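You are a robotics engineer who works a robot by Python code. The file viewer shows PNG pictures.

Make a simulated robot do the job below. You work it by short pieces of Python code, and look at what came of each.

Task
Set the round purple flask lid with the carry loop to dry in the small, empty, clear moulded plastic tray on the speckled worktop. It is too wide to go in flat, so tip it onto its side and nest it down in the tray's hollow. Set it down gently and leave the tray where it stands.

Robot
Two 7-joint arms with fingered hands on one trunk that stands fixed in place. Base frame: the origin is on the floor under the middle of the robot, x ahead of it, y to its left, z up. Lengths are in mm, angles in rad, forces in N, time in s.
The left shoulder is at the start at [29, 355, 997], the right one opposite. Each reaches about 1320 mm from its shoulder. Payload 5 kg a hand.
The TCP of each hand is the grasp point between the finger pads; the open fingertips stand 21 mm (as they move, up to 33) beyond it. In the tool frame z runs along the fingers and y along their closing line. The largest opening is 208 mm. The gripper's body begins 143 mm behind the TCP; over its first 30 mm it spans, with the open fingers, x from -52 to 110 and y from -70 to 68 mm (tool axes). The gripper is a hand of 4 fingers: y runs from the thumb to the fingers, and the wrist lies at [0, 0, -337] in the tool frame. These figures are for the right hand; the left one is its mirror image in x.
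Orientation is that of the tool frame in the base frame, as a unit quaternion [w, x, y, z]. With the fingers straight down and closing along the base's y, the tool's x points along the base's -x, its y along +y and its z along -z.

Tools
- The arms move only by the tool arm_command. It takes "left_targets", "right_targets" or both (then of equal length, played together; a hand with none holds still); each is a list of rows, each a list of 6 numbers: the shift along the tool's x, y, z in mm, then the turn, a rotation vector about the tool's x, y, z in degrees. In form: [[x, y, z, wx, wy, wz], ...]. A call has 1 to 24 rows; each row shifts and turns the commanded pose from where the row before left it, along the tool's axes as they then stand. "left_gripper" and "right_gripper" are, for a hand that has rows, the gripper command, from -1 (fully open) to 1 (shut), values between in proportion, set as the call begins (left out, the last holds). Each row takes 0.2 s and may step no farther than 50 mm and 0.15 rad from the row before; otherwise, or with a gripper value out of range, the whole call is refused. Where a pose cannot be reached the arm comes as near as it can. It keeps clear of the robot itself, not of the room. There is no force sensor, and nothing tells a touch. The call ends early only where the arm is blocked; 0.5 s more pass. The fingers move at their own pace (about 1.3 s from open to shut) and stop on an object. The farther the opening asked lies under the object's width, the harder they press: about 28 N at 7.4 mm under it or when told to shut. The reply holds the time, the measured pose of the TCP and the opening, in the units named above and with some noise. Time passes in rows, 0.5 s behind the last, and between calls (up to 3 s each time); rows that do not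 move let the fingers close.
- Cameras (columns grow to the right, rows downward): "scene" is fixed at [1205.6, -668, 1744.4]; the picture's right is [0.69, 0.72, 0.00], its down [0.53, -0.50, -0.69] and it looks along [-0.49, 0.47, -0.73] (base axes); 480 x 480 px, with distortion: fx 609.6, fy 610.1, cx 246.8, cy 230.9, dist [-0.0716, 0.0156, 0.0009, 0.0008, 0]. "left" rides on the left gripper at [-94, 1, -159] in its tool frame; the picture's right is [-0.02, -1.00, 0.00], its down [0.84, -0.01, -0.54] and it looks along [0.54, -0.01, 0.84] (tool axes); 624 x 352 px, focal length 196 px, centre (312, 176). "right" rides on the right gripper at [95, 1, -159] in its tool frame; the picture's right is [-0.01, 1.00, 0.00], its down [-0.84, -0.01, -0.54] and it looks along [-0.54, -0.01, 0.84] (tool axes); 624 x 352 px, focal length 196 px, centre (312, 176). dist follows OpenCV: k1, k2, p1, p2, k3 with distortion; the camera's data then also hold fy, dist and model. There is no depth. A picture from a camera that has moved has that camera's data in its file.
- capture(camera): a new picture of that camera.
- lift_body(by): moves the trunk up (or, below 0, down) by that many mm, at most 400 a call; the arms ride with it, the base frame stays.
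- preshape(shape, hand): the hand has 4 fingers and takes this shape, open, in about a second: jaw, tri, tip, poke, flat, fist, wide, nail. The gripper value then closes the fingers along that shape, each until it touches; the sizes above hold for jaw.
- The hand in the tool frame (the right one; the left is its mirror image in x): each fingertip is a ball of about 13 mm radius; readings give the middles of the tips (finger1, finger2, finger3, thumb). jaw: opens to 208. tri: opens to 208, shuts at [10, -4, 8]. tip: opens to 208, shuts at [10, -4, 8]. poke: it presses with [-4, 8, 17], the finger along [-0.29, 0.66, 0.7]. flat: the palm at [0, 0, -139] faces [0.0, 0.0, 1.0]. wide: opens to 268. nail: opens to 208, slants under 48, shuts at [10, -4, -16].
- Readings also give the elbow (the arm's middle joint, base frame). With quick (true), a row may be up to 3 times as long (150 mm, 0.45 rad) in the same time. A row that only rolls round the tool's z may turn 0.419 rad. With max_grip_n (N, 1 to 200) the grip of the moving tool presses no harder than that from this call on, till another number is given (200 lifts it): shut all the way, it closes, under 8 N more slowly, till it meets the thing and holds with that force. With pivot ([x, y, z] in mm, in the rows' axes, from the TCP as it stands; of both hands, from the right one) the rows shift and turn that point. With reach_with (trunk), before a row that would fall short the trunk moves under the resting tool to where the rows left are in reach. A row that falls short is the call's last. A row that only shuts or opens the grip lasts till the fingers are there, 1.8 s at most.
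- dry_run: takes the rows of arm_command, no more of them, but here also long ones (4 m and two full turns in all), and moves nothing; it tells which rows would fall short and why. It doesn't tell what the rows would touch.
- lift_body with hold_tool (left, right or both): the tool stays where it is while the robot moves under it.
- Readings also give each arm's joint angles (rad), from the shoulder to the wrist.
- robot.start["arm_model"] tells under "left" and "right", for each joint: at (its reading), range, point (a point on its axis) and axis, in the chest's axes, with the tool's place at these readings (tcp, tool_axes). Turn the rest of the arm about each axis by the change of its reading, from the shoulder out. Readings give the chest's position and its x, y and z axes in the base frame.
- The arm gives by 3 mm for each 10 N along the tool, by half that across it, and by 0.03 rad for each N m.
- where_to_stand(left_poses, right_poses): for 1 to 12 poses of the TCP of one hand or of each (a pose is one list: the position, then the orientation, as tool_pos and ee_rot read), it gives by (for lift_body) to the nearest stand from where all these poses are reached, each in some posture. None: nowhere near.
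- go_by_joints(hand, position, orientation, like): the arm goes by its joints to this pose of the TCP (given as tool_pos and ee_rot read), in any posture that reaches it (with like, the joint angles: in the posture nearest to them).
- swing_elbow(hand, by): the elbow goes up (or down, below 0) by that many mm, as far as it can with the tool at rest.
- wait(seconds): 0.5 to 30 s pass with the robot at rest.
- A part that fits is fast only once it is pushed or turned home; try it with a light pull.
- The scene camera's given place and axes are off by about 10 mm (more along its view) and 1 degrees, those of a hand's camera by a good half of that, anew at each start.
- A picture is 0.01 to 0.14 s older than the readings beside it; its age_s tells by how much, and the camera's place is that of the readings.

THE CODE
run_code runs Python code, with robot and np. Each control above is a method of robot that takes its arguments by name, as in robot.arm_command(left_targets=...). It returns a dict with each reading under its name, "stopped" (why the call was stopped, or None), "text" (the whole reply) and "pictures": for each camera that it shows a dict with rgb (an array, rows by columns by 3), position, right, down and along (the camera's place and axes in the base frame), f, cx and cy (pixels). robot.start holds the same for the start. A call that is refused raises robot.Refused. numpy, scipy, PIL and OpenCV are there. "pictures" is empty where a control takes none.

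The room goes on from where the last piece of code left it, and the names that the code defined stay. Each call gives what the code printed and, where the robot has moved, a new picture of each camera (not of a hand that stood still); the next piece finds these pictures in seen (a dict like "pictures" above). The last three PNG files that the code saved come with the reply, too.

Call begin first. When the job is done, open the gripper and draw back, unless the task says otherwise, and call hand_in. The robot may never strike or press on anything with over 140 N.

Request:
begin()

```text
The code runs in /workdir/runs/start0.
t: 0.0
left_tool_pos: [703.7, 185.3, 1035.5]
left_ee_rot: [0.0, 0.08, 0.997, 0.0]
left_width: 207.8
left_shape: jaw
left_fingertips: [[-29.1, 117.0, 7.8], [29.8, 116.8, 8.6], [29.3, -116.5, 8.2], [-28.9, -116.1, 7.6]]
left_joint angles: [1.944, 0.443, -1.304, 1.424, -1.302, 2.011, -0.648]
left_elbow: [474.2, 540.5, 1162.3]
right_tool_pos: [487.4, -298.2, 1097.1]
right_ee_rot: [0.0, 0.08, 0.997, 0.0]
right_width: 207.9
right_shape: jaw
right_fingertips: [[28.6, 116.0, 9.3], [-28.8, 116.8, 8.8], [-28.8, -116.0, 8.7], [28.5, -116.4, 8.5]]
right_joint angles: [2.185, 0.789, -1.333, 1.888, 2.217, -2.011, -0.112]
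right_elbow: [347.9, -691.1, 1214.7]
trunk travel left (down, up): [-375.0, 246.0]
chest position: [8.4, -0.7, 997.8]
chest axes: [[0.9994, 0.0, -0.036], [0.0, 1.0, 0.0], [0.036, 0.0, 0.9994]]
at 0 s; pictures: scene, right, left
```

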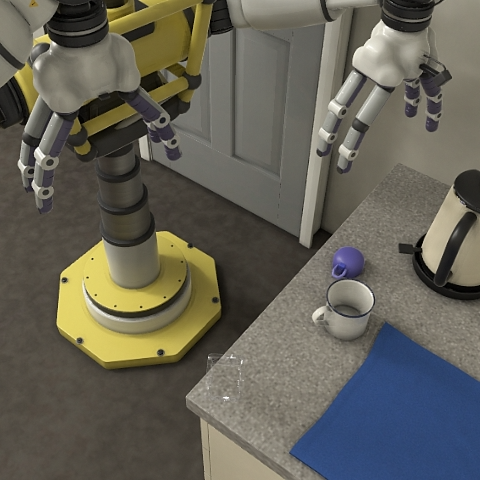

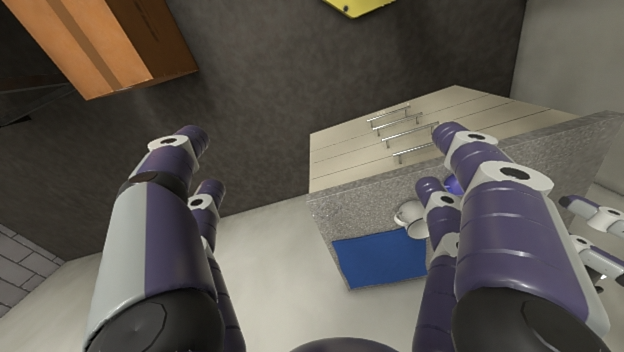

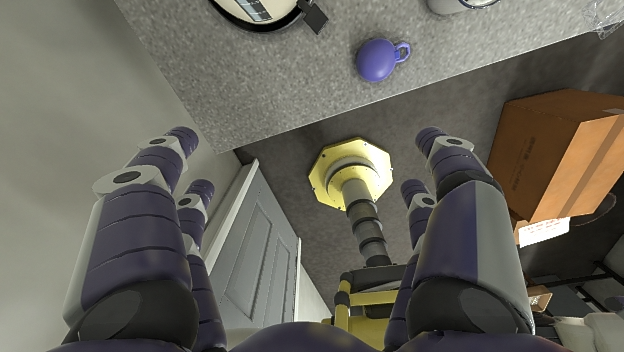

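```python
from PIL import Image
import cv2, json
print(robot.start.keys())
for k,v in robot.start['pictures'].items():
    print(k,{a:(b if a!='rgb' else b.shape) for a,b in v.items()})
print(robot.start['arm_model'])
def crop(im,box,s,name):
    I=Image.fromarray(im).crop(box); I=I.resize((I.width*s,I.height*s),Image.BICUBIC); I.save(name)
P=robot.start['pictures']
crop(P['scene']['rgb'],(180,320,280,430),8,'a.png')
crop(P['scene']['rgb'],(300,230,400,350),8,'b.png')
crop(P['left']['rgb'],(330,0,624,110),4,'c.png')
```

```text
dict_keys(['stopped', 'text', 't', 'left_tool_pos', 'left_ee_rot', 'left_width', 'left_shape', 'left_fingertips', 'left_joint angles', 'left_elbow', 'right_tool_pos', 'right_ee_rot', 'right_width', 'right_shape', 'right_fingertips', 'right_joint angles', 'right_elbow', 'trunk travel left (down, up)', 'chest position', 'chest axes', 'pictures', 'arm_model'])
scene {'position': array([1205.6, -668. , 1744.4]), 'right': array([0.6918, 0.7221, 0.    ]), 'down': array([ 0.526 , -0.5039, -0.6852]), 'along': array([-0.4948,  0.474 , -0.7284]), 'f': 609.6, 'cx': 246.8, 'cy': 230.9, 'fy': 610.1, 'dist': array([-0.0716,  0.0156,  0.0009,  0.0008,  0.    ]), 'model': 'radial', 'age_s': 0.084, 'rgb': (480, 480, 3)}
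right {'position': array([ 395.1, -281.8, 1255.5]), 'right': array([0.1751, 0.9845, 0.0014]), 'down': array([ 0.8293, -0.1483,  0.5387]), 'along': array([ 0.5306, -0.0931, -0.8425]), 'f': 195.6, 'cx': 312.0, 'cy': 176.0, 'age_s': 0.097, 'rgb': (352, 624, 3)}
left {'position': array([ 796.7,  171.7, 1195.2]), 'right': array([-0.1453, -0.9894,  0.0015]), 'down': array([-0.8336,  0.1232,  0.5384]), 'along': array([-0.5329,  0.077 , -0.8426]), 'f': 195.6, 'cx': 312.0, 'cy': 176.0, 'age_s': 0.091, 'rgb': (352, 624, 3)}
{'left': {'at': [1.94499, 0.44349, -1.30428, 1.42419, -1.30202, 2.00992, -0.64769], 'range': [[-1.15192, 2.96706], [-0.40143, 2.56563], [-2.56563, 2.56563], [0.03491, 2.51327], [-2.86234, 2.86234], [-2.00713, 2.00713], [-3.00197, 3.00197]], 'point': [[20.0, 268.6, 0.0], [20.0, 355.3, 0.0], [148.6, 420.9, 50.5], [459.2, 541.6, 183.0], [550.1, 441.7, 259.3], [680.8, 186.0, 400.1], [682.8, 186.0, 345.2]], 'axis': [[0.0, -1.0, 0.0], [-0.3655, 0.0, 0.9308], [-0.8408, -0.429, -0.3302], [0.4578, -0.2378, -0.8566], [-0.4087, 0.7994, -0.4404], [0.8828, 0.4687, 0.0316], [-0.0359, 0.0003, 0.9994]], 'slides': [False, False, False, False, False, False, False], 'tcp': [692.9, 185.9, 63.2], 'tool_axes': [[-0.9866, 0.1592, -0.0355], [0.1591, 0.9872, 0.0055], [0.0359, -0.0003, -0.9994]]}, 'right': {'at': [2.18445, 0.78941, -1.33308, 1.88792, 2.21657, -2.00992, -0.111], 'range': [[-1.15192, 2.96706], [-0.40143, 2.56563], [-2.56563, 2.56563], [0.03491, 2.51327], [-2.86234, 2.86234], [-2.00713, 2.00713], [-3.00197, 3.00197]], 'point': [[20.0, -268.6, 0.0], [20.0, -355.3, 0.0], [108.0, -463.9, 62.0], [329.3, -691.7, 228.6], [388.9, -577.6, 315.1], [461.7, -298.8, 453.9], [463.7, -298.8, 398.9]], 'axis': [[0.0, -1.0, 0.0], [0.5759, 0.0, -0.8175], [0.5757, -0.71, 0.4055], [-0.6964, -0.1658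, 0.6983], [0.2276, 0.8717, 0.434], [0.9627, -0.2685, 0.0344], [0.0358, 0.0004, -0.9994]], 'slides': [False, False, False, False, False, False, False], 'tcp': [473.8, -298.7, 116.9], 'tool_axes': [[-0.9865, 0.1602, -0.0353], [0.1601, 0.9871, 0.0061], [0.0358, 0.0004, -0.9994]]}}
at 0 s; pictures: a.png, b.png, c.png
```

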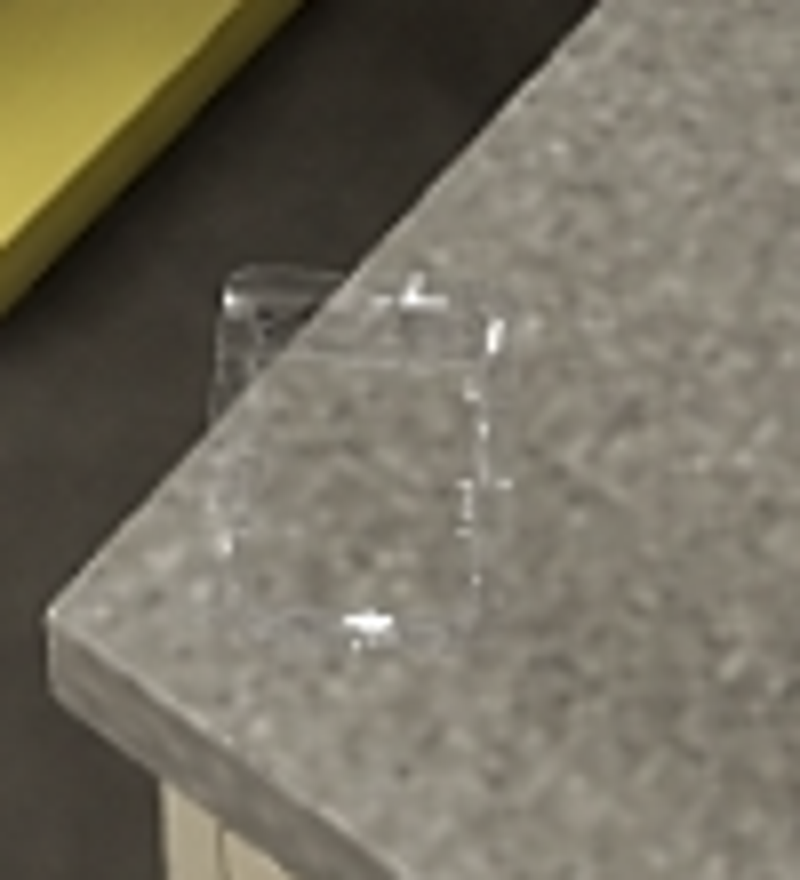

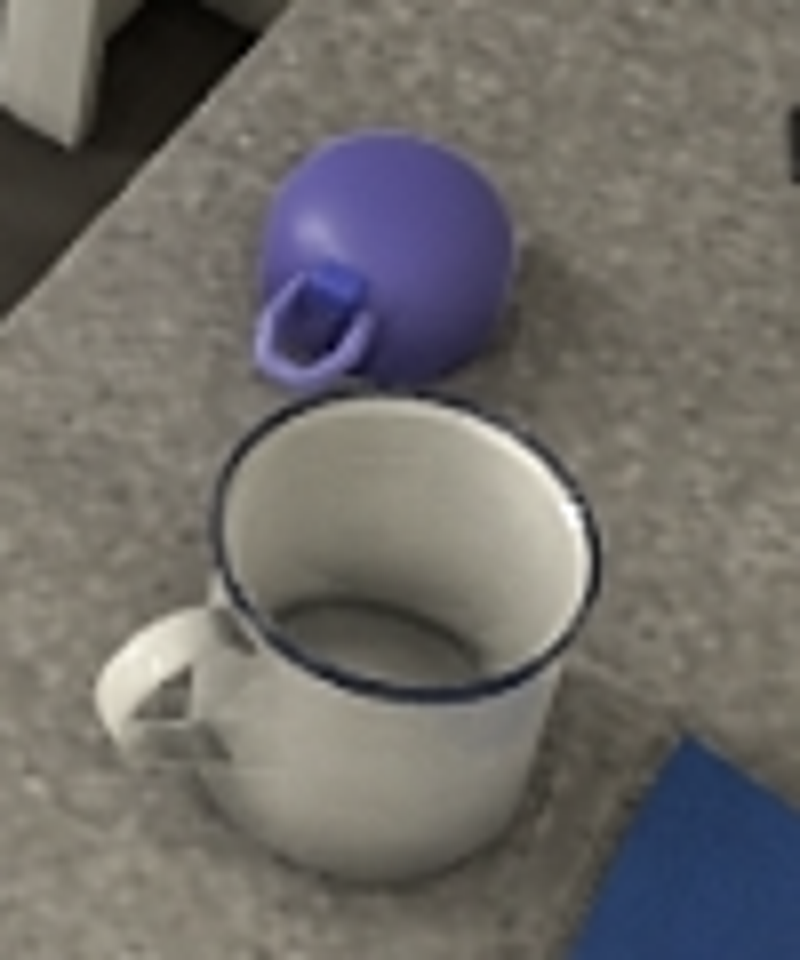

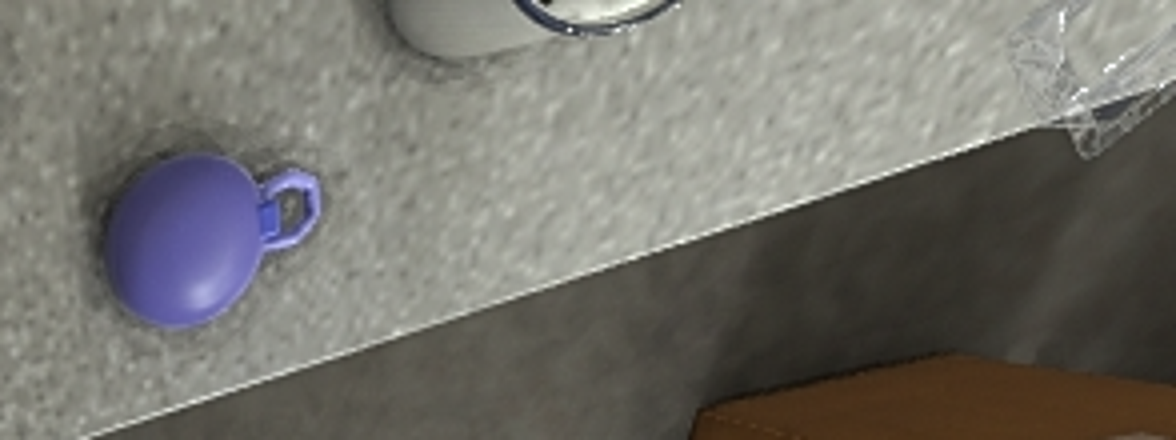

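```python
from scipy.spatial.transform import Rotation as Rot
def ray(p,u,v):
    fy=p.get('fy',p['f'])
    if 'dist' in p:
        K=np.array([[p['f'],0,p['cx']],[0,fy,p['cy']],[0,0,1]])
        x,y=cv2.undistortPoints(np.array([[[u,v]]],float),K,np.array(p['dist']))[0,0]
    else:
        x,y=(u-p['cx'])/p['f'],(v-p['cy'])/fy
    d=x*np.array(p['right'])+y*np.array(p['down'])+np.array(p['along'])
    return np.array(p['position'],float),d/np.linalg.norm(d)
def onz(p,u,v,z):
    o,d=ray(p,u,v); return o+d*(z-o[2])/d[2]
def proj(p,X):
    X=np.atleast_2d(X)-np.array(p['position']); z=X@p['along']; x=X@p['right']/z; y=X@p['down']/z
    if 'dist' in p:
        k1,k2,p1,p2,k3=p['dist']; r2=x*x+y*y; g=1+k1*r2+k2*r2**2+k3*r2**3
        x,y=x*g+2*p1*x*y+p2*(r2+2*x*x), y*g+p1*(r2+2*y*y)+2*p2*x*y
    return np.c_[x*p['f']+p['cx'],y*p.get('fy',p['f'])+p['cy']]
def tri(obs):
    A=np.zeros((3,3));b=np.zeros(3);R=[]
    for p,u,v in obs:
        o,d=ray(p,u,v);M=np.eye(3)-np.outer(d,d);A+=M;b+=M@o;R.append((o,M))
    X=np.linalg.solve(A,b)
    return X,[round(float(np.linalg.norm(M@(X-o))),1) for o,M in R]
np.set_printoptions(precision=2,suppress=True)
S,L,R=P['scene'],P['left'],P['right']
print('lid',tri([(S,348.5,262),(L,376.5,60)]))
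print('hinge',tri([(S,342,266),(L,397.5,54)]))
print('loop tip',tri([(S,336.5,277.5),(L,409.5,51)]))
print('corner',tri([(S,186,397),(R,307,194)]))
print('corner2',tri([(S,399,164),(L,218,154)]))
print('cloth',tri([(S,290,453),(R,332,240)]))
for z in (850,880,900):
    print(z,onz(S,226,378,z),onz(S,186,397,z),onz(S,399,164,z),onz(L,218,154,z))
```

```text
lid (array([762.31,  54.14, 776.53]), [3.5, 3.5])
hinge (array([767.74,  23.17, 794.  ]), [3.1, 3.1])
loop tip (array([771.34,  -0.52, 782.63]), [0.1, 0.1])
corner (array([ 760.86, -374.58,  766.94]), [12.6, 12.6])
corner2 (array([598.01, 465.6 , 702.87]), [2.5, 2.5])
cloth (array([ 962.09, -322.52,  788.73]), [13.1, 13.1])
850 [ 814.27 -340.63  850.  ] [ 795.23 -410.61  850.  ] [686.03 305.73 850.  ] [655.66 377.41 850.  ]
880 [ 827.4  -351.61  880.  ] [ 808.99 -419.24  880.  ] [703.45 273.07 880.  ] [667.91 359.53 880.  ]
900 [ 836.15 -358.93  900.  ] [ 818.17 -425.    900.  ] [715.07 251.29 900.  ] [676.08 347.61 900.  ]
at 0 s; pictures: none, as the robot has not moved
```

```python
state={'r':robot.start}
def q2R(q): return Rot.from_quat([q[1],q[2],q[3],q[0]]).as_matrix()
def R2q(M):
    x,y,z,w=Rot.from_matrix(M).as_quat(); return [w,x,y,z]
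def pose(h):
    r=state['r']; return np.array(r[h+'_tool_pos'],float),q2R(r[h+'_ee_rot'])
def rows_to(p0,R0,p1,R1,step=40,astep=0.12,n=None):
    rv=Rot.from_matrix(R0.T@R1).as_rotvec()
    if n is None: n=int(max(1,np.ceil(np.linalg.norm(p1-p0)/step),np.ceil(np.linalg.norm(rv)/astep)))
    rows=[];Rc=R0.copy()
    for i in range(n):
        d=Rc.T@((p1-p0)/n); rows.append([*map(float,d),*map(float,np.degrees(rv/n))]); Rc=Rc@Rot.from_rotvec(rv/n).as_matrix()
    return rows
def show(r,h):
    print(h,'t',r['t'],'pos',r[h+'_tool_pos'],'q',r[h+'_ee_rot'],'w',r[h+'_width'],'stopped',r['stopped'],'J',r[h+'_joint angles'],'elb',r[h+'_elbow'])
def move(h,p1,R1=None,step=40,astep=0.12,grip=None,**kw):
    p0,R0=pose(h)
    if R1 is None: R1=R0
    rows=rows_to(p0,R0,np.array(p1,float),R1,step,astep)
    for i in range(0,len(rows),24):
        a={h+'_targets':rows[i:i+24],**kw}
        if grip is not None: a[h+'_gripper']=grip
        r=robot.arm_command(**a); state['r']=r
        if r['stopped']: print(r['text']); break
    show(r,h); return r
def dry(h,p1,R1=None):
    p0,R0=pose(h)
    if R1 is None: R1=R0
    rows=rows_to(p0,R0,np.array(p1,float),R1,n=12)
    r=robot.dry_run(**{h+'_targets':rows}); print(r['text'])
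def Rz(a): return Rot.from_euler('z',a,degrees=True).as_matrix()
def Ry(a): return Rot.from_euler('y',a,degrees=True).as_matrix()
def Rx(a): return Rot.from_euler('x',a,degrees=True).as_matrix()
D=np.diag([-1.,1,-1])
views=[]
def cap(c):
    r=robot.capture(camera=c); p=r['pictures'][c]; return p
dry('right',[700,-300,920],D)
r=move('right',[700,-300,920],D)
print(r['text'])
```

```text
every row is in reach
right fingertips at the last pose, as now bent (base frame): [[671.0, -185.0, 910.0], [729.0, -185.0, 910.0], [728.0, -417.0, 910.0], [670.0, -418.0, 911.0]]
right t 2.0 pos [697.9, -301.6, 920.5] q [-0.003, 0.001, 1.0, 0.001] w 207.9 stopped None J [2.035, 0.705, -1.658, 1.642, 1.918, -1.742, -0.616] elb [403.0, -658.7, 1169.7]
t: 2.0
left_tool_pos: [702.4, 185.9, 1036.4]
left_ee_rot: [0.001, 0.08, 0.997, 0.0]
left_width: 207.8
left_shape: jaw
left_fingertips: [[-29.1, 117.0, 7.8], [29.8, 116.8, 8.6], [29.3, -116.5, 8.2], [-28.9, -116.1, 7.6]]
left_joint angles: [1.943, 0.445, -1.306, 1.428, -1.304, 2.007, -0.648]
left_elbow: [475.1, 544.1, 1163.3]
right_tool_pos: [697.9, -301.6, 920.5]
right_ee_rot: [-0.003, 0.001, 1.0, 0.001]
right_width: 207.9
right_shape: jaw
right_fingertips: [[28.6, 116.0, 9.3], [-28.8, 116.8, 8.8], [-28.8, -116.0, 8.7], [28.5, -116.4, 8.5]]
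right_joint angles: [2.035, 0.705, -1.658, 1.642, 1.918, -1.742, -0.616]
right_elbow: [403.0, -658.7, 1169.7]
right joints allow a turn about the tool's z of: [3.84, -2.443]
trunk travel left (down, up): [-375.0, 246.0]
chest position: [9.2, -0.7, 998.3]
chest axes: [[0.9994, -0.0001, -0.0349], [0.0001, 1.0, 0.0], [0.0349, 0.0, 0.9994]]
at 2 s; pictures: scene, right
```

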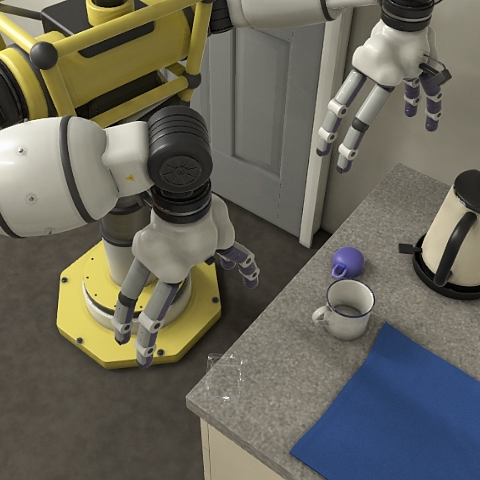

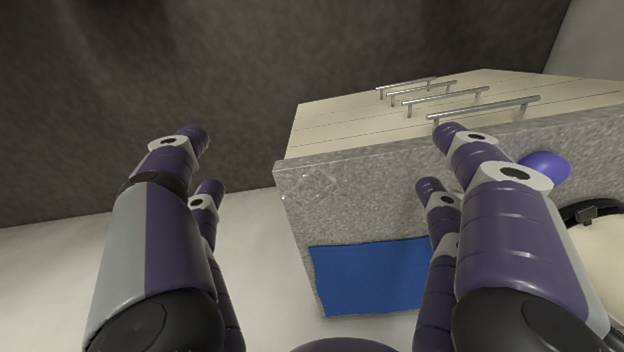

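```python
R1=seen['right'];S1=seen['scene']
crop(R1['rgb'],(260,140,360,230),9,'a.png')
crop(R['rgb'],(290,160,390,250),9,'b.png')
crop(S1['rgb'],(180,330,280,430),9,'c.png')
print(R1['position'])
```

```text
[ 606.4 -300.3 1079.5]
at 2 s; pictures: a.png, b.png, c.png
```

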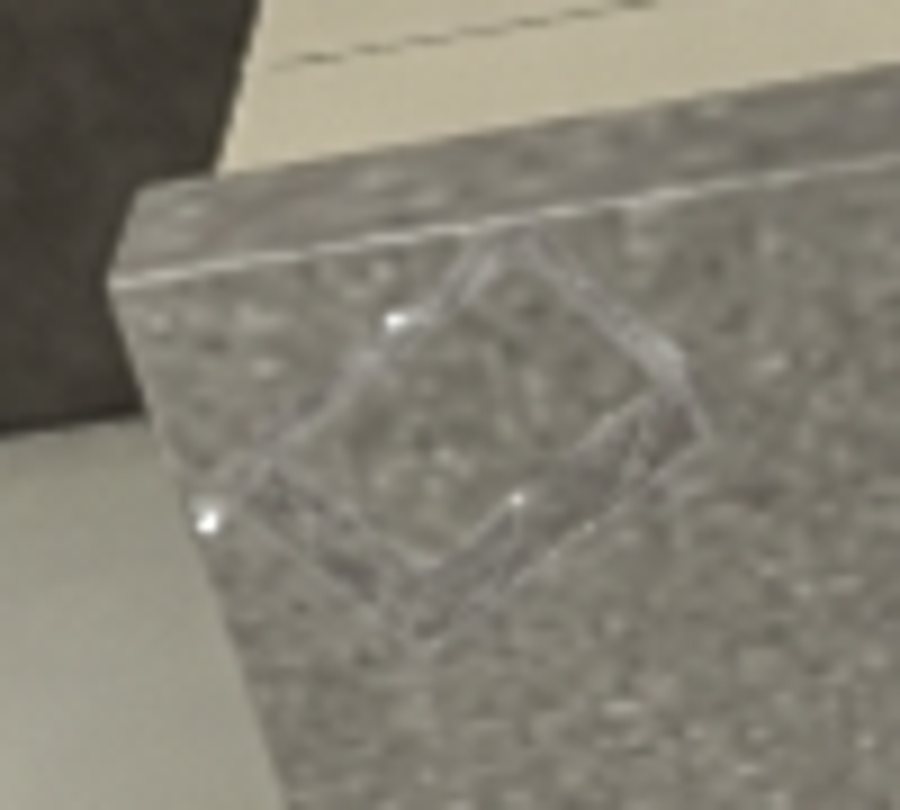

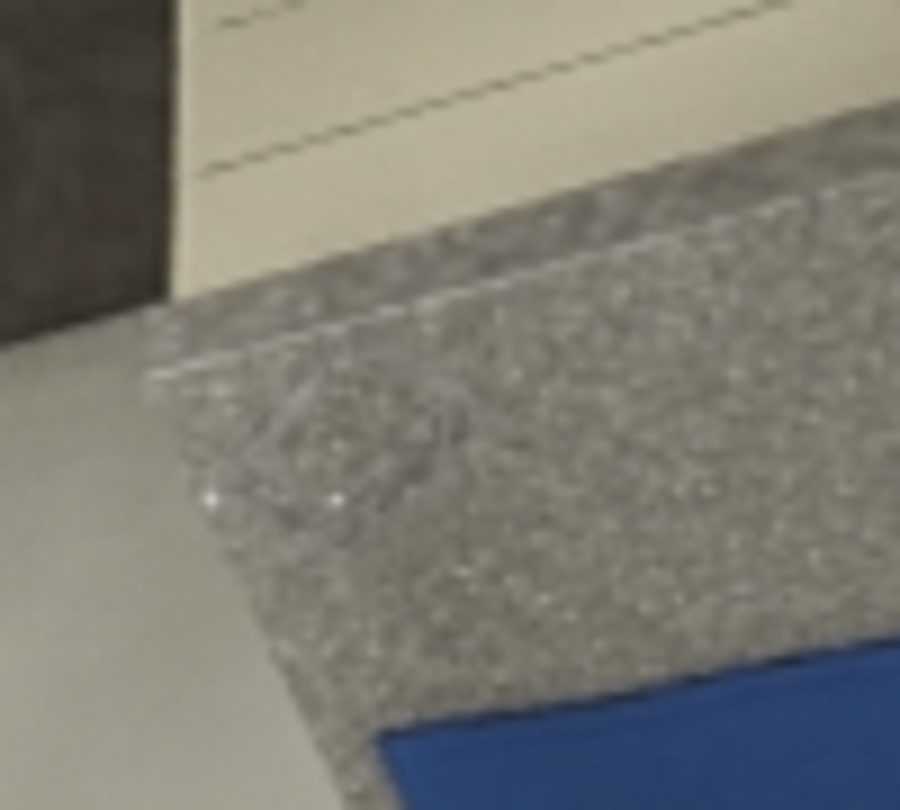

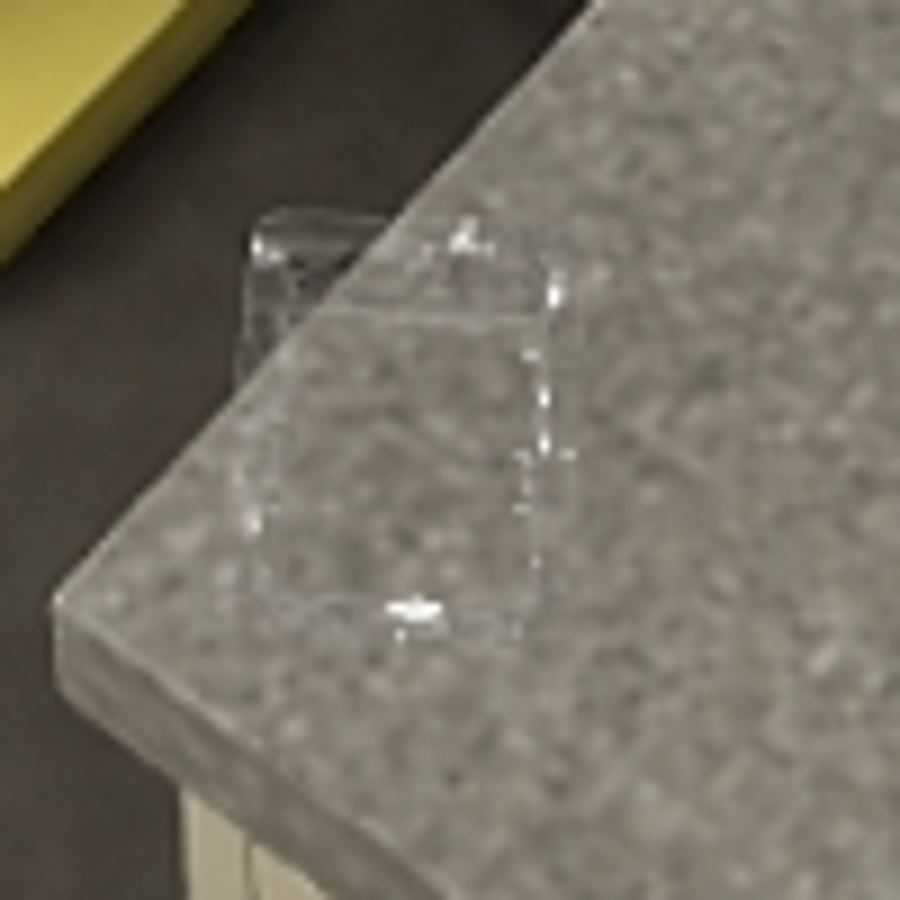

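```python
cR=(290+150/9-.5,160+378/9-.5); cR1=(260+113/9-.5,140+287/9-.5); cS=(180+55/9-.5,330+600/9-.5)
print(tri([(R,*cR),(R1,*cR1)]), tri([(S1,*cS),(R1,*cR1)]), tri([(S1,*cS),(R1,*cR1),(R,*cR)]))
print('cloth',tri([(R,290+378/9-.5,160+735/9-.5),(R1,309,246.5)]),tri([(S1,290,453),(R1,309,246.5)]))
views=[R1]
r=move('right',[800,-320,880],D)
R2=r['pictures']['right']
crop(R2['rgb'],(260,60,380,180),8,'a.png')
```

```text
(array([ 774.72, -368.51,  794.08]), [2.1, 2.1]) (array([ 771.69, -382.05,  790.93]), [12.2, 12.2]) (array([ 772.77, -376.91,  791.21]), [17.3, 7.2, 10.3])
cloth (array([ 919.77, -310.4 ,  834.14]), [0.6, 0.6]) (array([ 963.36, -324.57,  794.73]), [13.1, 13.1])
right t 3.8 pos [802.6, -318.1, 880.5] q [0.001, -0.001, 1.0, 0.001] w 207.9 stopped None J [1.967, 0.607, -1.703, 1.377, 1.843, -1.698, -0.806] elb [441.7, -616.4, 1145.4]
Traceback (most recent call last):
  File "code5", line 7, in <module>
    R2=r['pictures']['right']
       ~~~~~~~~~~~~~^^^^^^^^^
KeyError: 'right'
at 4 s; pictures: scene, right
```

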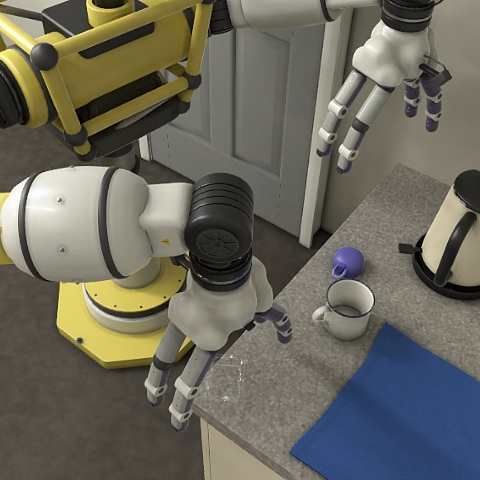

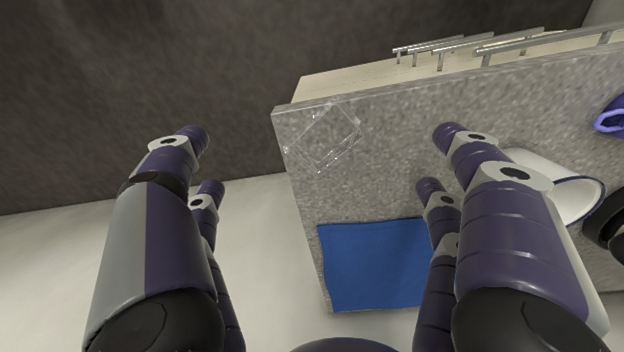

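```python
R2=seen['right']
crop(R2['rgb'],(265,85,375,185),9,'a.png')
print(tri([(R2,271.5,113.5),(R1,*cR1)]))
print('cloth',tri([(R2,317,226),(R1,309,246.5)]))
def ortho(p,z,x0,x1,y0,y1,res=0.5):
    # image: up=+x, left=+y
    xs=np.arange(x1,x0,-res);ys=np.arange(y1,y0,-res)
    X,Y=np.meshgrid(xs,ys,indexing='ij')
    uv=proj(p,np.c_[X.ravel(),Y.ravel(),np.full(X.size,z)]).astype(np.float32).reshape(*X.shape,2)
    return cv2.remap(p['rgb'],uv[...,0],uv[...,1],cv2.INTER_CUBIC)
def ncc(a,b):
    a=a.astype(np.float32).mean(2);b=b.astype(np.float32).mean(2)
    a=cv2.GaussianBlur(a,(0,0),1)-cv2.GaussianBlur(a,(0,0),6);b=cv2.GaussianBlur(b,(0,0),1)-cv2.GaussianBlur(b,(0,0),6)
    m=cv2.matchTemplate(a,b[12:-12,12:-12],cv2.TM_CCOEFF_NORMED); _,v,_,l=cv2.minMaxLoc(m); return round(v,2),l[0]-12,l[1]-12
for z in range(750,820,5):
    print(z,ncc(ortho(R1,z,790,900,-280,-170,1),ortho(R2,z,790,900,-280,-170,1)))
```

```text
(array([ 772.19, -367.95,  800.  ]), [1.1, 1.1])
cloth (array([ 967.96, -312.11,  797.2 ]), [0.3, 0.3])
750 (0.43, 6, -12)
755 (0.66, 6, -12)
760 (0.74, 5, -11)
765 (0.77, 4, -10)
770 (0.8, 4, -8)
775 (0.82, 3, -7)
780 (0.82, 3, -5)
785 (0.85, 2, -4)
790 (0.84, 2, -3)
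795 (0.88, 1, -1)
800 (0.89, 0, 0)
805 (0.89, 0, 2)
810 (0.92, -1, 3)
815 (0.89, -2, 4)
at 4 s; pictures: a.png
```

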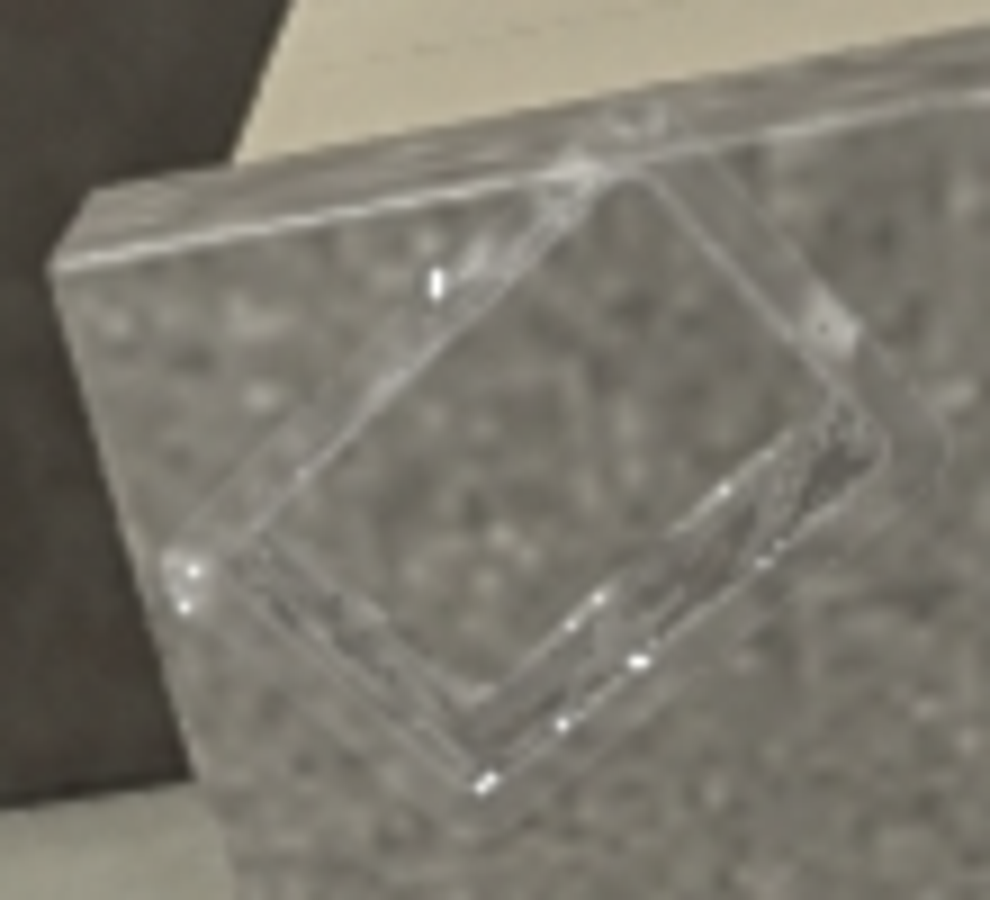

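```python
ims=[ortho(p,800,620,1100,-420,380,1) for p in (S,L,R1,R2)]
def grid(im,x1,y1,res,step=50):
    im=im.copy()
    H,W=im.shape[:2]
    for x in np.arange(np.floor(x1/step)*step,x1-H*res,-step):
        r=int((x1-x)/res); cv2.line(im,(0,r),(8,r),(255,0,0),1); cv2.putText(im,str(int(x)),(10,r+4),0,0.4,(255,255,0),1)
    for y in np.arange(np.floor(y1/step)*step,y1-W*res,-step):
        c=int((y1-y)/res); cv2.line(im,(c,0),(c,8),(255,0,0),1); cv2.putText(im,str(int(y)),(c-12,20),0,0.4,(255,255,0),1)
    return im
ims=[grid(i,1100,380,1) for i in ims]
Image.fromarray(np.vstack([np.hstack(ims[:2]),np.hstack(ims[2:])])).save('a.png')
```

```text
at 4 s; pictures: a.png
```

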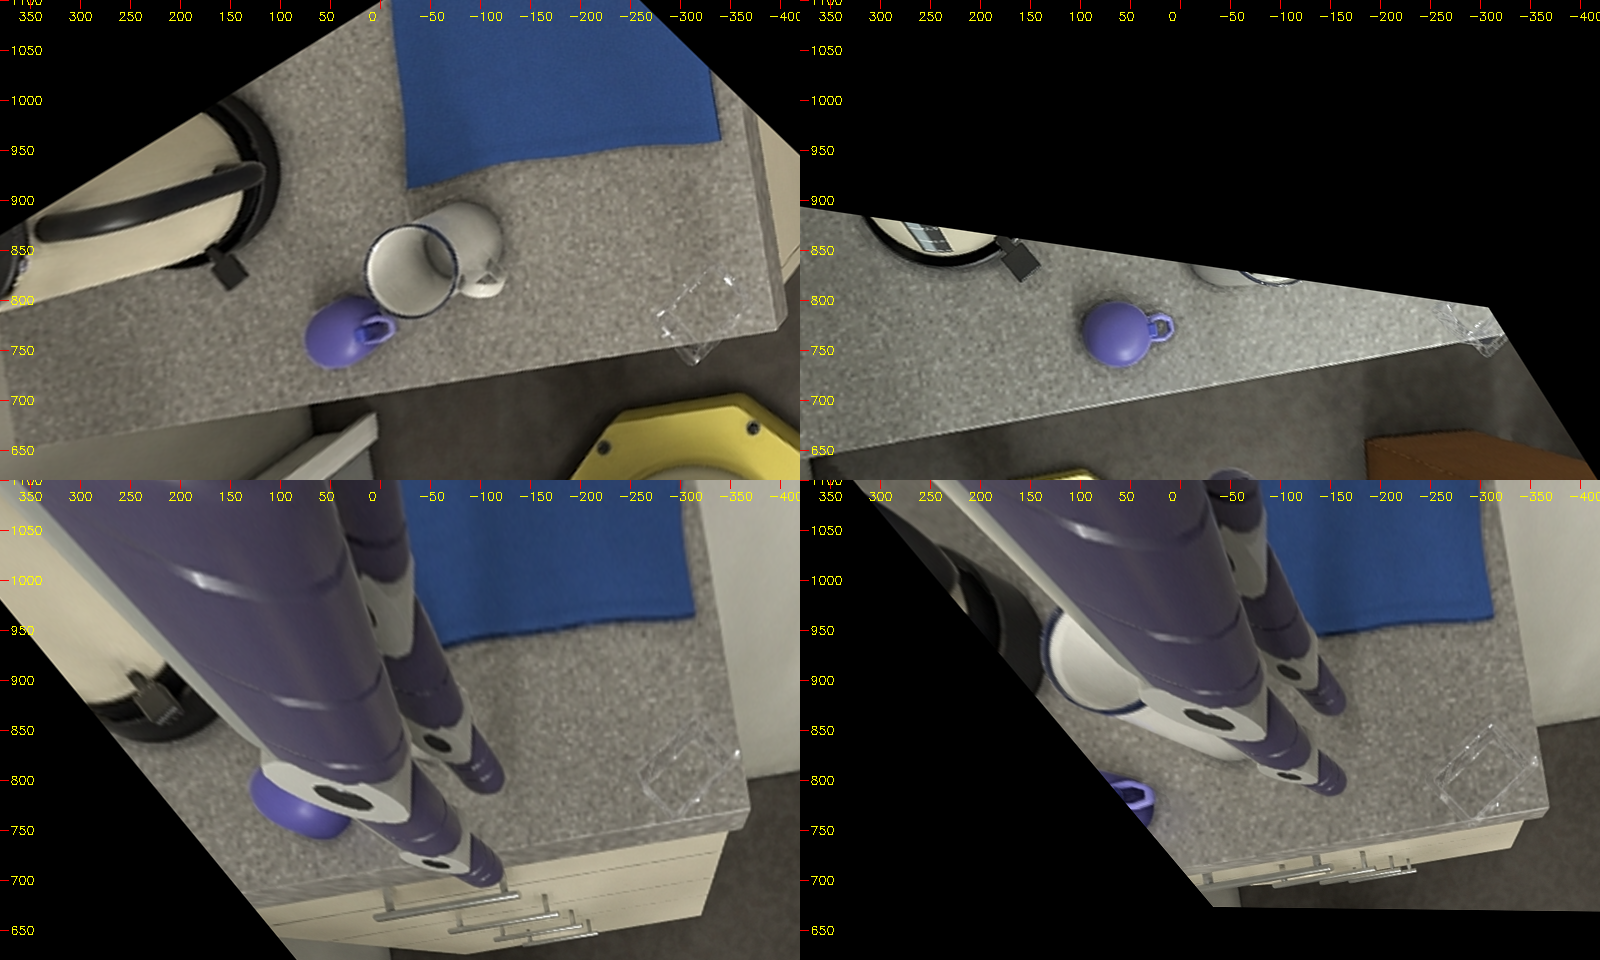

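```python
V=[]
def addview(tag,c='right'):
    r=robot.capture(camera=c); p=r['pictures'][c]; p['tag']=tag; p['cam']=c; V.append(p); return p
for t,p in (('R1',R1),('R2',R2)): p['tag']=t;p['cam']='right';V.append(p)
T=np.array([805,-305,810.])
def lookpose(T,yaw,tilt,dist):
    # tilt>0: turns the tool so that the camera looks more straight down
    M=Rz(yaw)@D@Ry(tilt)
    cam_along=M@np.array([-0.54,0,0.84]); cam=T-dist*cam_along
    return cam-M@np.array([95,1,-159.]),M
for a in [(0,32,260),(-50,10,260),(-90,10,260),(-130,10,260),(40,10,260)]:
    p,M=lookpose(T,*a); print(a,p); dry('right',p,M)
print(robot.capture(camera='right').keys())
```

```text
(0, 32, 260) [ 797.98 -306.    884.43]
every row is in reach
right fingertips at the last pose, as now bent (base frame): [[768.0, -191.0, 891.0], [817.0, -191.0, 860.0], [817.0, -423.0, 861.0], [768.0, -424.0, 893.0]]
(-50, 10, 260) [ 782.12 -279.29  876.38]
every row is in reach
right fingertips at the last pose, as now bent (base frame): [[851.0, -183.0, 872.0], [888.0, -227.0, 862.0], [710.0, -375.0, 862.0], [673.0, -332.0, 873.0]]
(-90, 10, 260) [ 804.   -270.6   876.38]
every row is in reach
right fingertips at the last pose, as now bent (base frame): [[919.0, -241.0, 872.0], [919.0, -299.0, 862.0], [687.0, -298.0, 861.0], [686.0, -241.0, 872.0]]
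(-130, 10, 260) [ 826.34 -278.01  876.38]
every row is in reach
right fingertips at the last pose, as now bent (base frame): [[934.0, -331.0, 873.0], [897.0, -374.0, 863.0], [719.0, -225.0, 861.0], [755.0, -181.0, 872.0]]
(40, 10, 260) [ 779.29 -327.88  876.38]
every row is in reach
right fingertips at the last pose, as now bent (base frame): [[681.0, -259.0, 871.0], [725.0, -223.0, 861.0], [874.0, -401.0, 863.0], [831.0, -438.0, 874.0]]
dict_keys(['stopped', 'text', 'taken', 'pictures'])
at 4 s; pictures: scene
```

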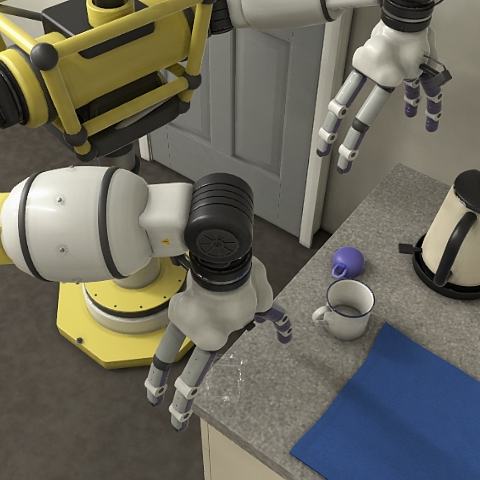

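```python
for a in [(40,10,260),(0,32,260),(-50,10,260),(-90,10,260),(-130,10,260)]:
    p,M=lookpose(T,*a); move('right',p,M); robot.wait(seconds=0.5); addview(str(a))
ims=[grid(ortho(p,800,730,890,-385,-225,0.3),890,-225,0.3,20) for p in V[1:]]
Image.fromarray(np.vstack([np.hstack(ims[:3]),np.hstack(ims[3:])])).save('a.png')
```

```text
right t 5.6 pos [779.5, -327.8, 876.0] q [-0.082, -0.34, 0.936, -0.032] w 207.9 stopped None J [1.955, 0.538, -1.724, 1.302, 1.861, -1.85, -1.51] elb [461.1, -582.9, 1149.0]
right t 8.8 pos [795.7, -307.8, 882.7] q [-0.265, -0.013, 0.964, 0.002] w 207.9 stopped None J [2.042, 0.112, -2.567, 0.621, 2.7, -2.005, -1.351] elb [500.1, -390.9, 1182.0]
right t 11.6 pos [782.5, -278.9, 877.0] q [-0.076, 0.423, 0.902, 0.036] w 207.9 stopped None J [2.192, 0.515, -2.131, 1.326, 2.286, -1.491, -0.068] elb [423.8, -579.2, 1233.4]
right t 13.7 pos [802.7, -271.1, 875.7] q [-0.063, 0.704, 0.705, 0.058] w 207.9 stopped None J [2.194, 0.548, -2.112, 1.375, 2.236, -1.386, 0.648] elb [415.2, -594.7, 1226.6]
right t 15.8 pos [825.9, -278.4, 876.9] q [-0.04, 0.903, 0.42, 0.082] w 207.9 stopped None J [2.244, 0.552, -2.164, 1.433, 2.169, -1.274, 1.374] elb [401.5, -595.7, 1244.1]
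at 16 s; pictures: scene, right, a.png
```

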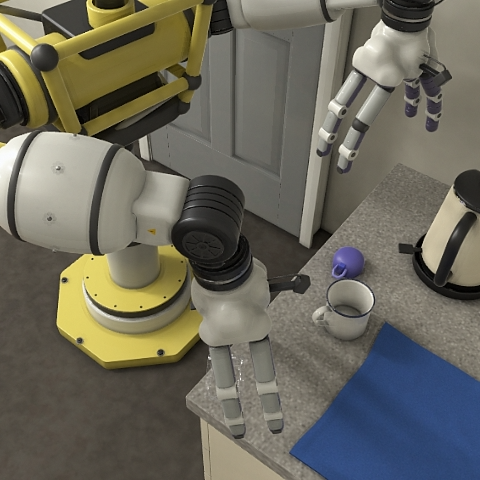

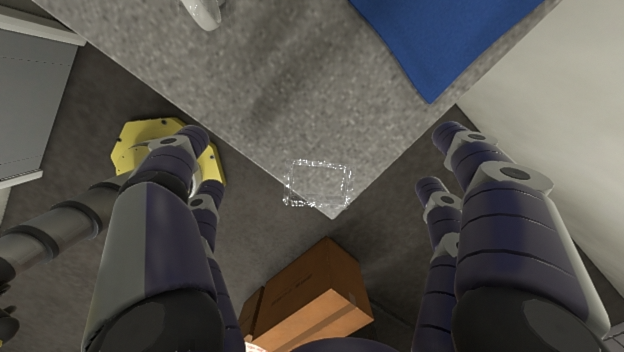

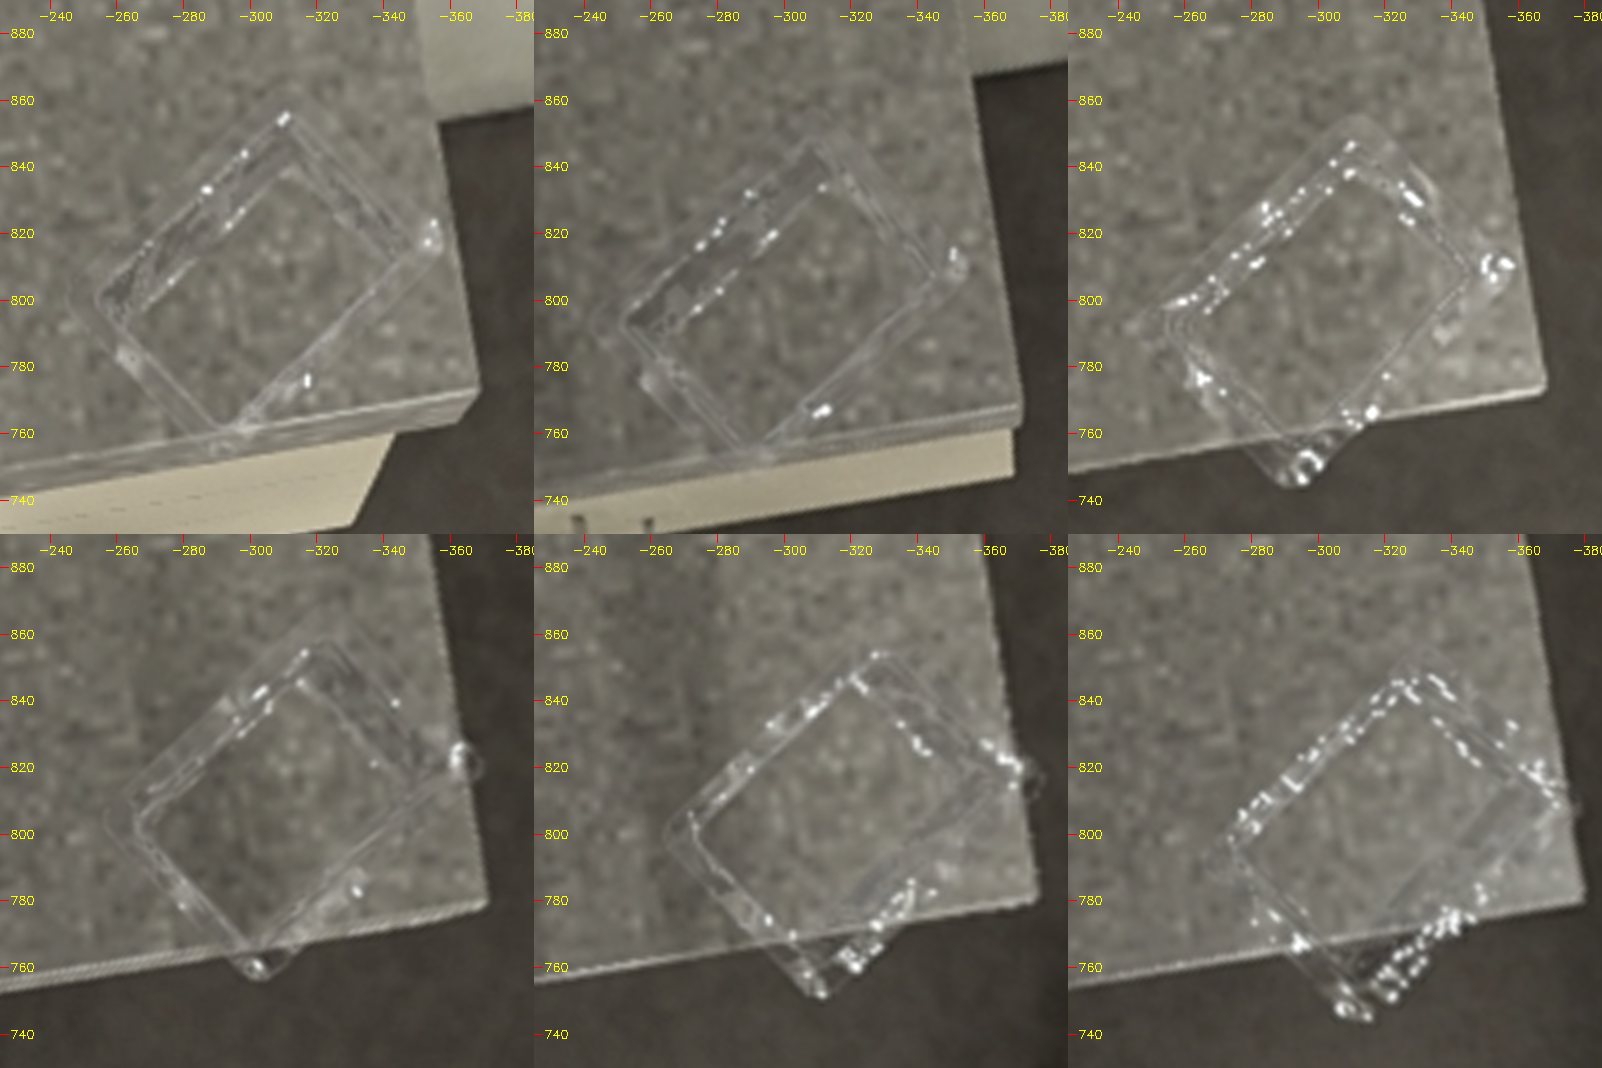

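```python
move('left',[560,430,1100])
TL=np.array([766,62,820.])
move('right',[780,-250,960],Rz(-90)@D@Ry(10))
for a in [(-90,10,330),(-45,5,290),(0,0,280)]:
    p,M=lookpose(TL,*a); print(a,p); dry('right',p,M)
```

```text
t: 18.5
left_tool_pos: [645.3, 290.6, 1063.2]
left_ee_rot: [0.002, 0.084, 0.996, 0.0]
left_width: 207.9
left_shape: jaw
left_fingertips: [[-29.1, 117.0, 7.8], [29.8, 116.8, 8.6], [29.3, -116.5, 8.2], [-28.9, -116.1, 7.6]]
left_joint angles: [2.243, 0.67, -1.648, 1.595, -1.058, 1.868, -0.756]
left_elbow: [372.1, 643.4, 1243.1]
right_tool_pos: [826.4, -275.8, 877.8]
right_ee_rot: [-0.041, 0.902, 0.422, 0.084]
right_width: 207.9
right_shape: jaw
right_fingertips: [[29.0, 117.1, 8.8], [-29.0, 117.1, 9.0], [-29.6, -116.4, 8.1], [28.5, -116.4, 8.5]]
right_joint angles: [2.241, 0.555, -2.161, 1.436, 2.166, -1.269, 1.374]
right_elbow: [402.0, -598.3, 1246.1]
left joints allow a turn about the tool's z of: [2.269, -4.189]
trunk travel left (down, up): [-375.0, 246.0]
chest position: [8.9, -0.4, 997.0]
chest axes: [[0.9993, 0.0004, -0.0362], [-0.0004, 1.0, -0.0001], [0.0362, 0.0001, 0.9993]]
stopped in row 6 (left hand): the arm was blocked; the commanded pose is now the measured one
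left t 18.5 pos [645.3, 290.6, 1063.2] q [0.002, 0.084, 0.996, 0.0] w 207.9 stopped stopped in row 6 (left hand): the arm was blocked; the commanded pose is now the measured one J [2.243, 0.67, -1.648, 1.595, -1.058, 1.868, -0.756] elb [372.1, 643.4, 1243.1]
right t 20.2 pos [777.2, -249.7, 959.5] q [-0.058, 0.703, 0.706, 0.063] w 207.9 stopped None J [2.232, 0.552, -1.986, 1.374, 2.217, -1.506, 0.721] elb [403.3, -593.3, 1249.0]
(-90, 10, 330) [765.   123.41 950.85]
every row is in reach
right fingertips at the last pose, as now bent (base frame): [[884.0, 153.0, 948.0], [884.0, 96.0, 937.0], [650.0, 96.0, 940.0], [650.0, 153.0, 950.0]]
(-45, 5, 290) [727.11  99.47 909.65]
every row is in reach
right fingertips at the last pose, as now bent (base frame): [[790.0, 203.0, 904.0], [831.0, 162.0, 899.0], [666.0, -4.0, 901.0], [625.0, 37.0, 906.0]]
(0, 0, 280) [709.8  61.  896.2]
every row is in reach
right fingertips at the last pose, as now bent (base frame): [[682.0, 178.0, 889.0], [740.0, 178.0, 888.0], [740.0, -56.0, 889.0], [682.0, -56.0, 889.0]]
at 20 s; pictures: scene, right, left
```

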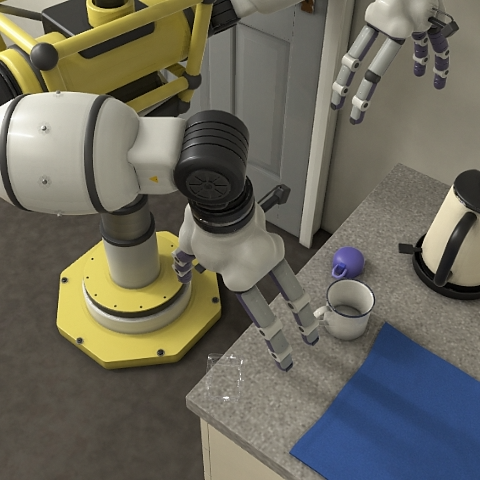

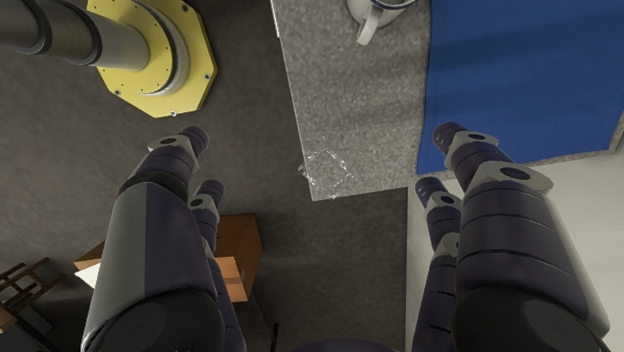

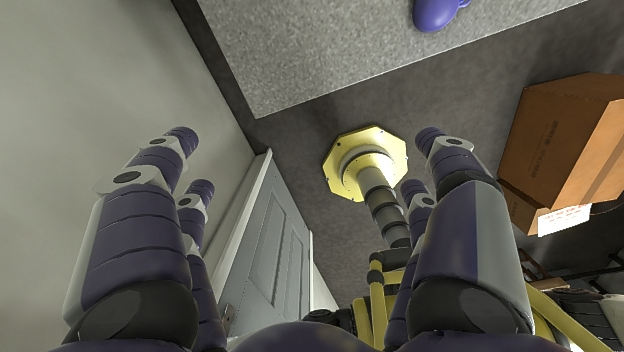

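```python
L2=seen['left']
for nm,u,v in [('door frame foot',270,149),('door frame foot back',255,153),('other foot',312,231),('wall foot',240,128)]:
    print(nm,onz(L2,u,v,0))
for nm,u,v in [('door frame foot',257,159),('back',243,166),('other foot',300,238)]:
    print(nm,onz(L,u,v,0))
print(onz(L2,255,118,800),onz(L,218,154,800))
crop(L2['rgb'],(180,100,400,352),4,'a.png')
```

```text
door frame foot [231.32 643.89  -0.  ]
door frame foot back [218.03 753.94   0.  ]
other foot [-605.4   484.19    0.  ]
wall foot [402.75 794.81   0.  ]
door frame foot [233.1  634.43   0.  ]
back [194.02 747.88   0.  ]
other foot [-605.13  486.05    0.  ]
[637.22 416.23 800.  ] [635.23 407.2  800.  ]
at 20 s; pictures: a.png
```

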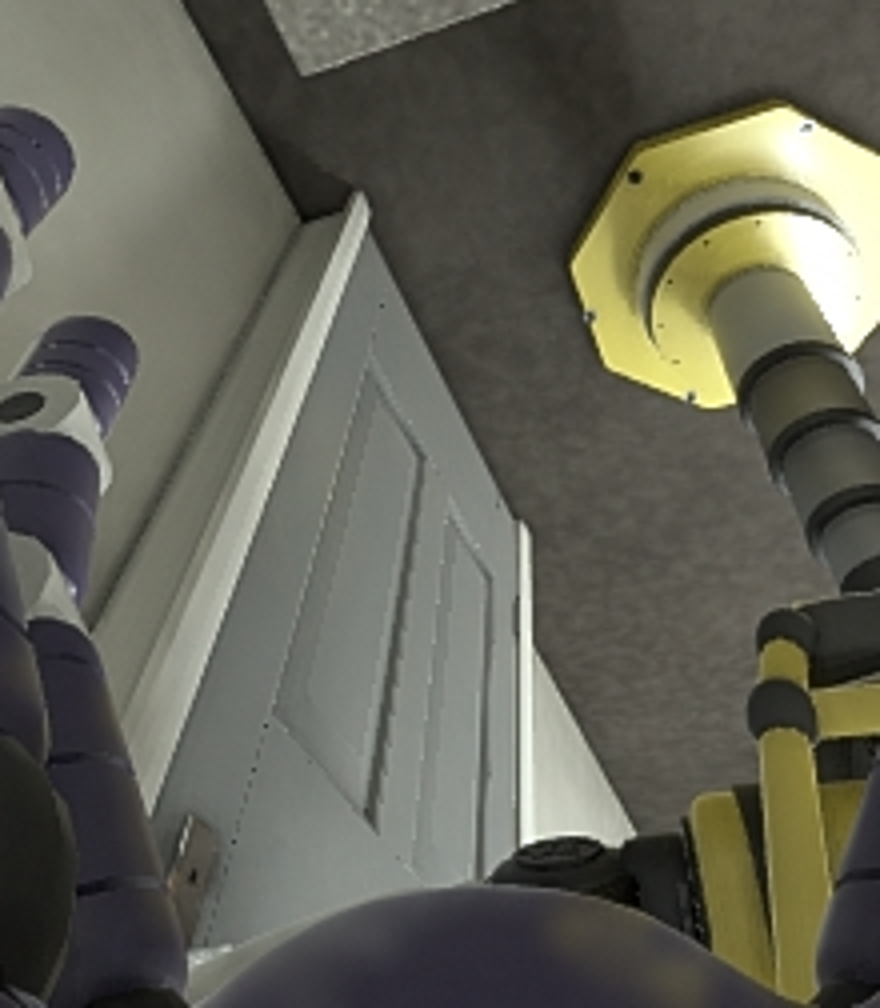

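```python
r=move('left',[700,200,1045],step=20)
if not r['stopped']:
    r=move('left',[760,220,1090],step=20)
if not r['stopped'] and r['left_elbow'][1]<550:
    r=move('left',[800,260,1130],step=20)
```

```text
left t 21.9 pos [699.8, 199.0, 1044.3] q [0.0, 0.083, 0.997, 0.001] w 207.9 stopped None J [2.22, 0.476, -1.714, 1.431, -1.051, 1.789, -0.764] elb [415.6, 558.8, 1263.3]
left t 23.1 pos [760.4, 220.1, 1090.6] q [0.0, 0.085, 0.996, -0.003] w 207.9 stopped None J [2.218, 0.398, -1.717, 1.168, -1.077, 1.871, -0.932] elb [427.8, 518.2, 1271.4]
left t 24.3 pos [800.2, 260.0, 1129.5] q [0.0, 0.085, 0.996, -0.003] w 207.9 stopped None J [2.257, 0.333, -1.799, 0.934, -1.061, 1.925, -1.115] elb [425.8, 486.7, 1288.6]
at 24 s; pictures: scene, left
```

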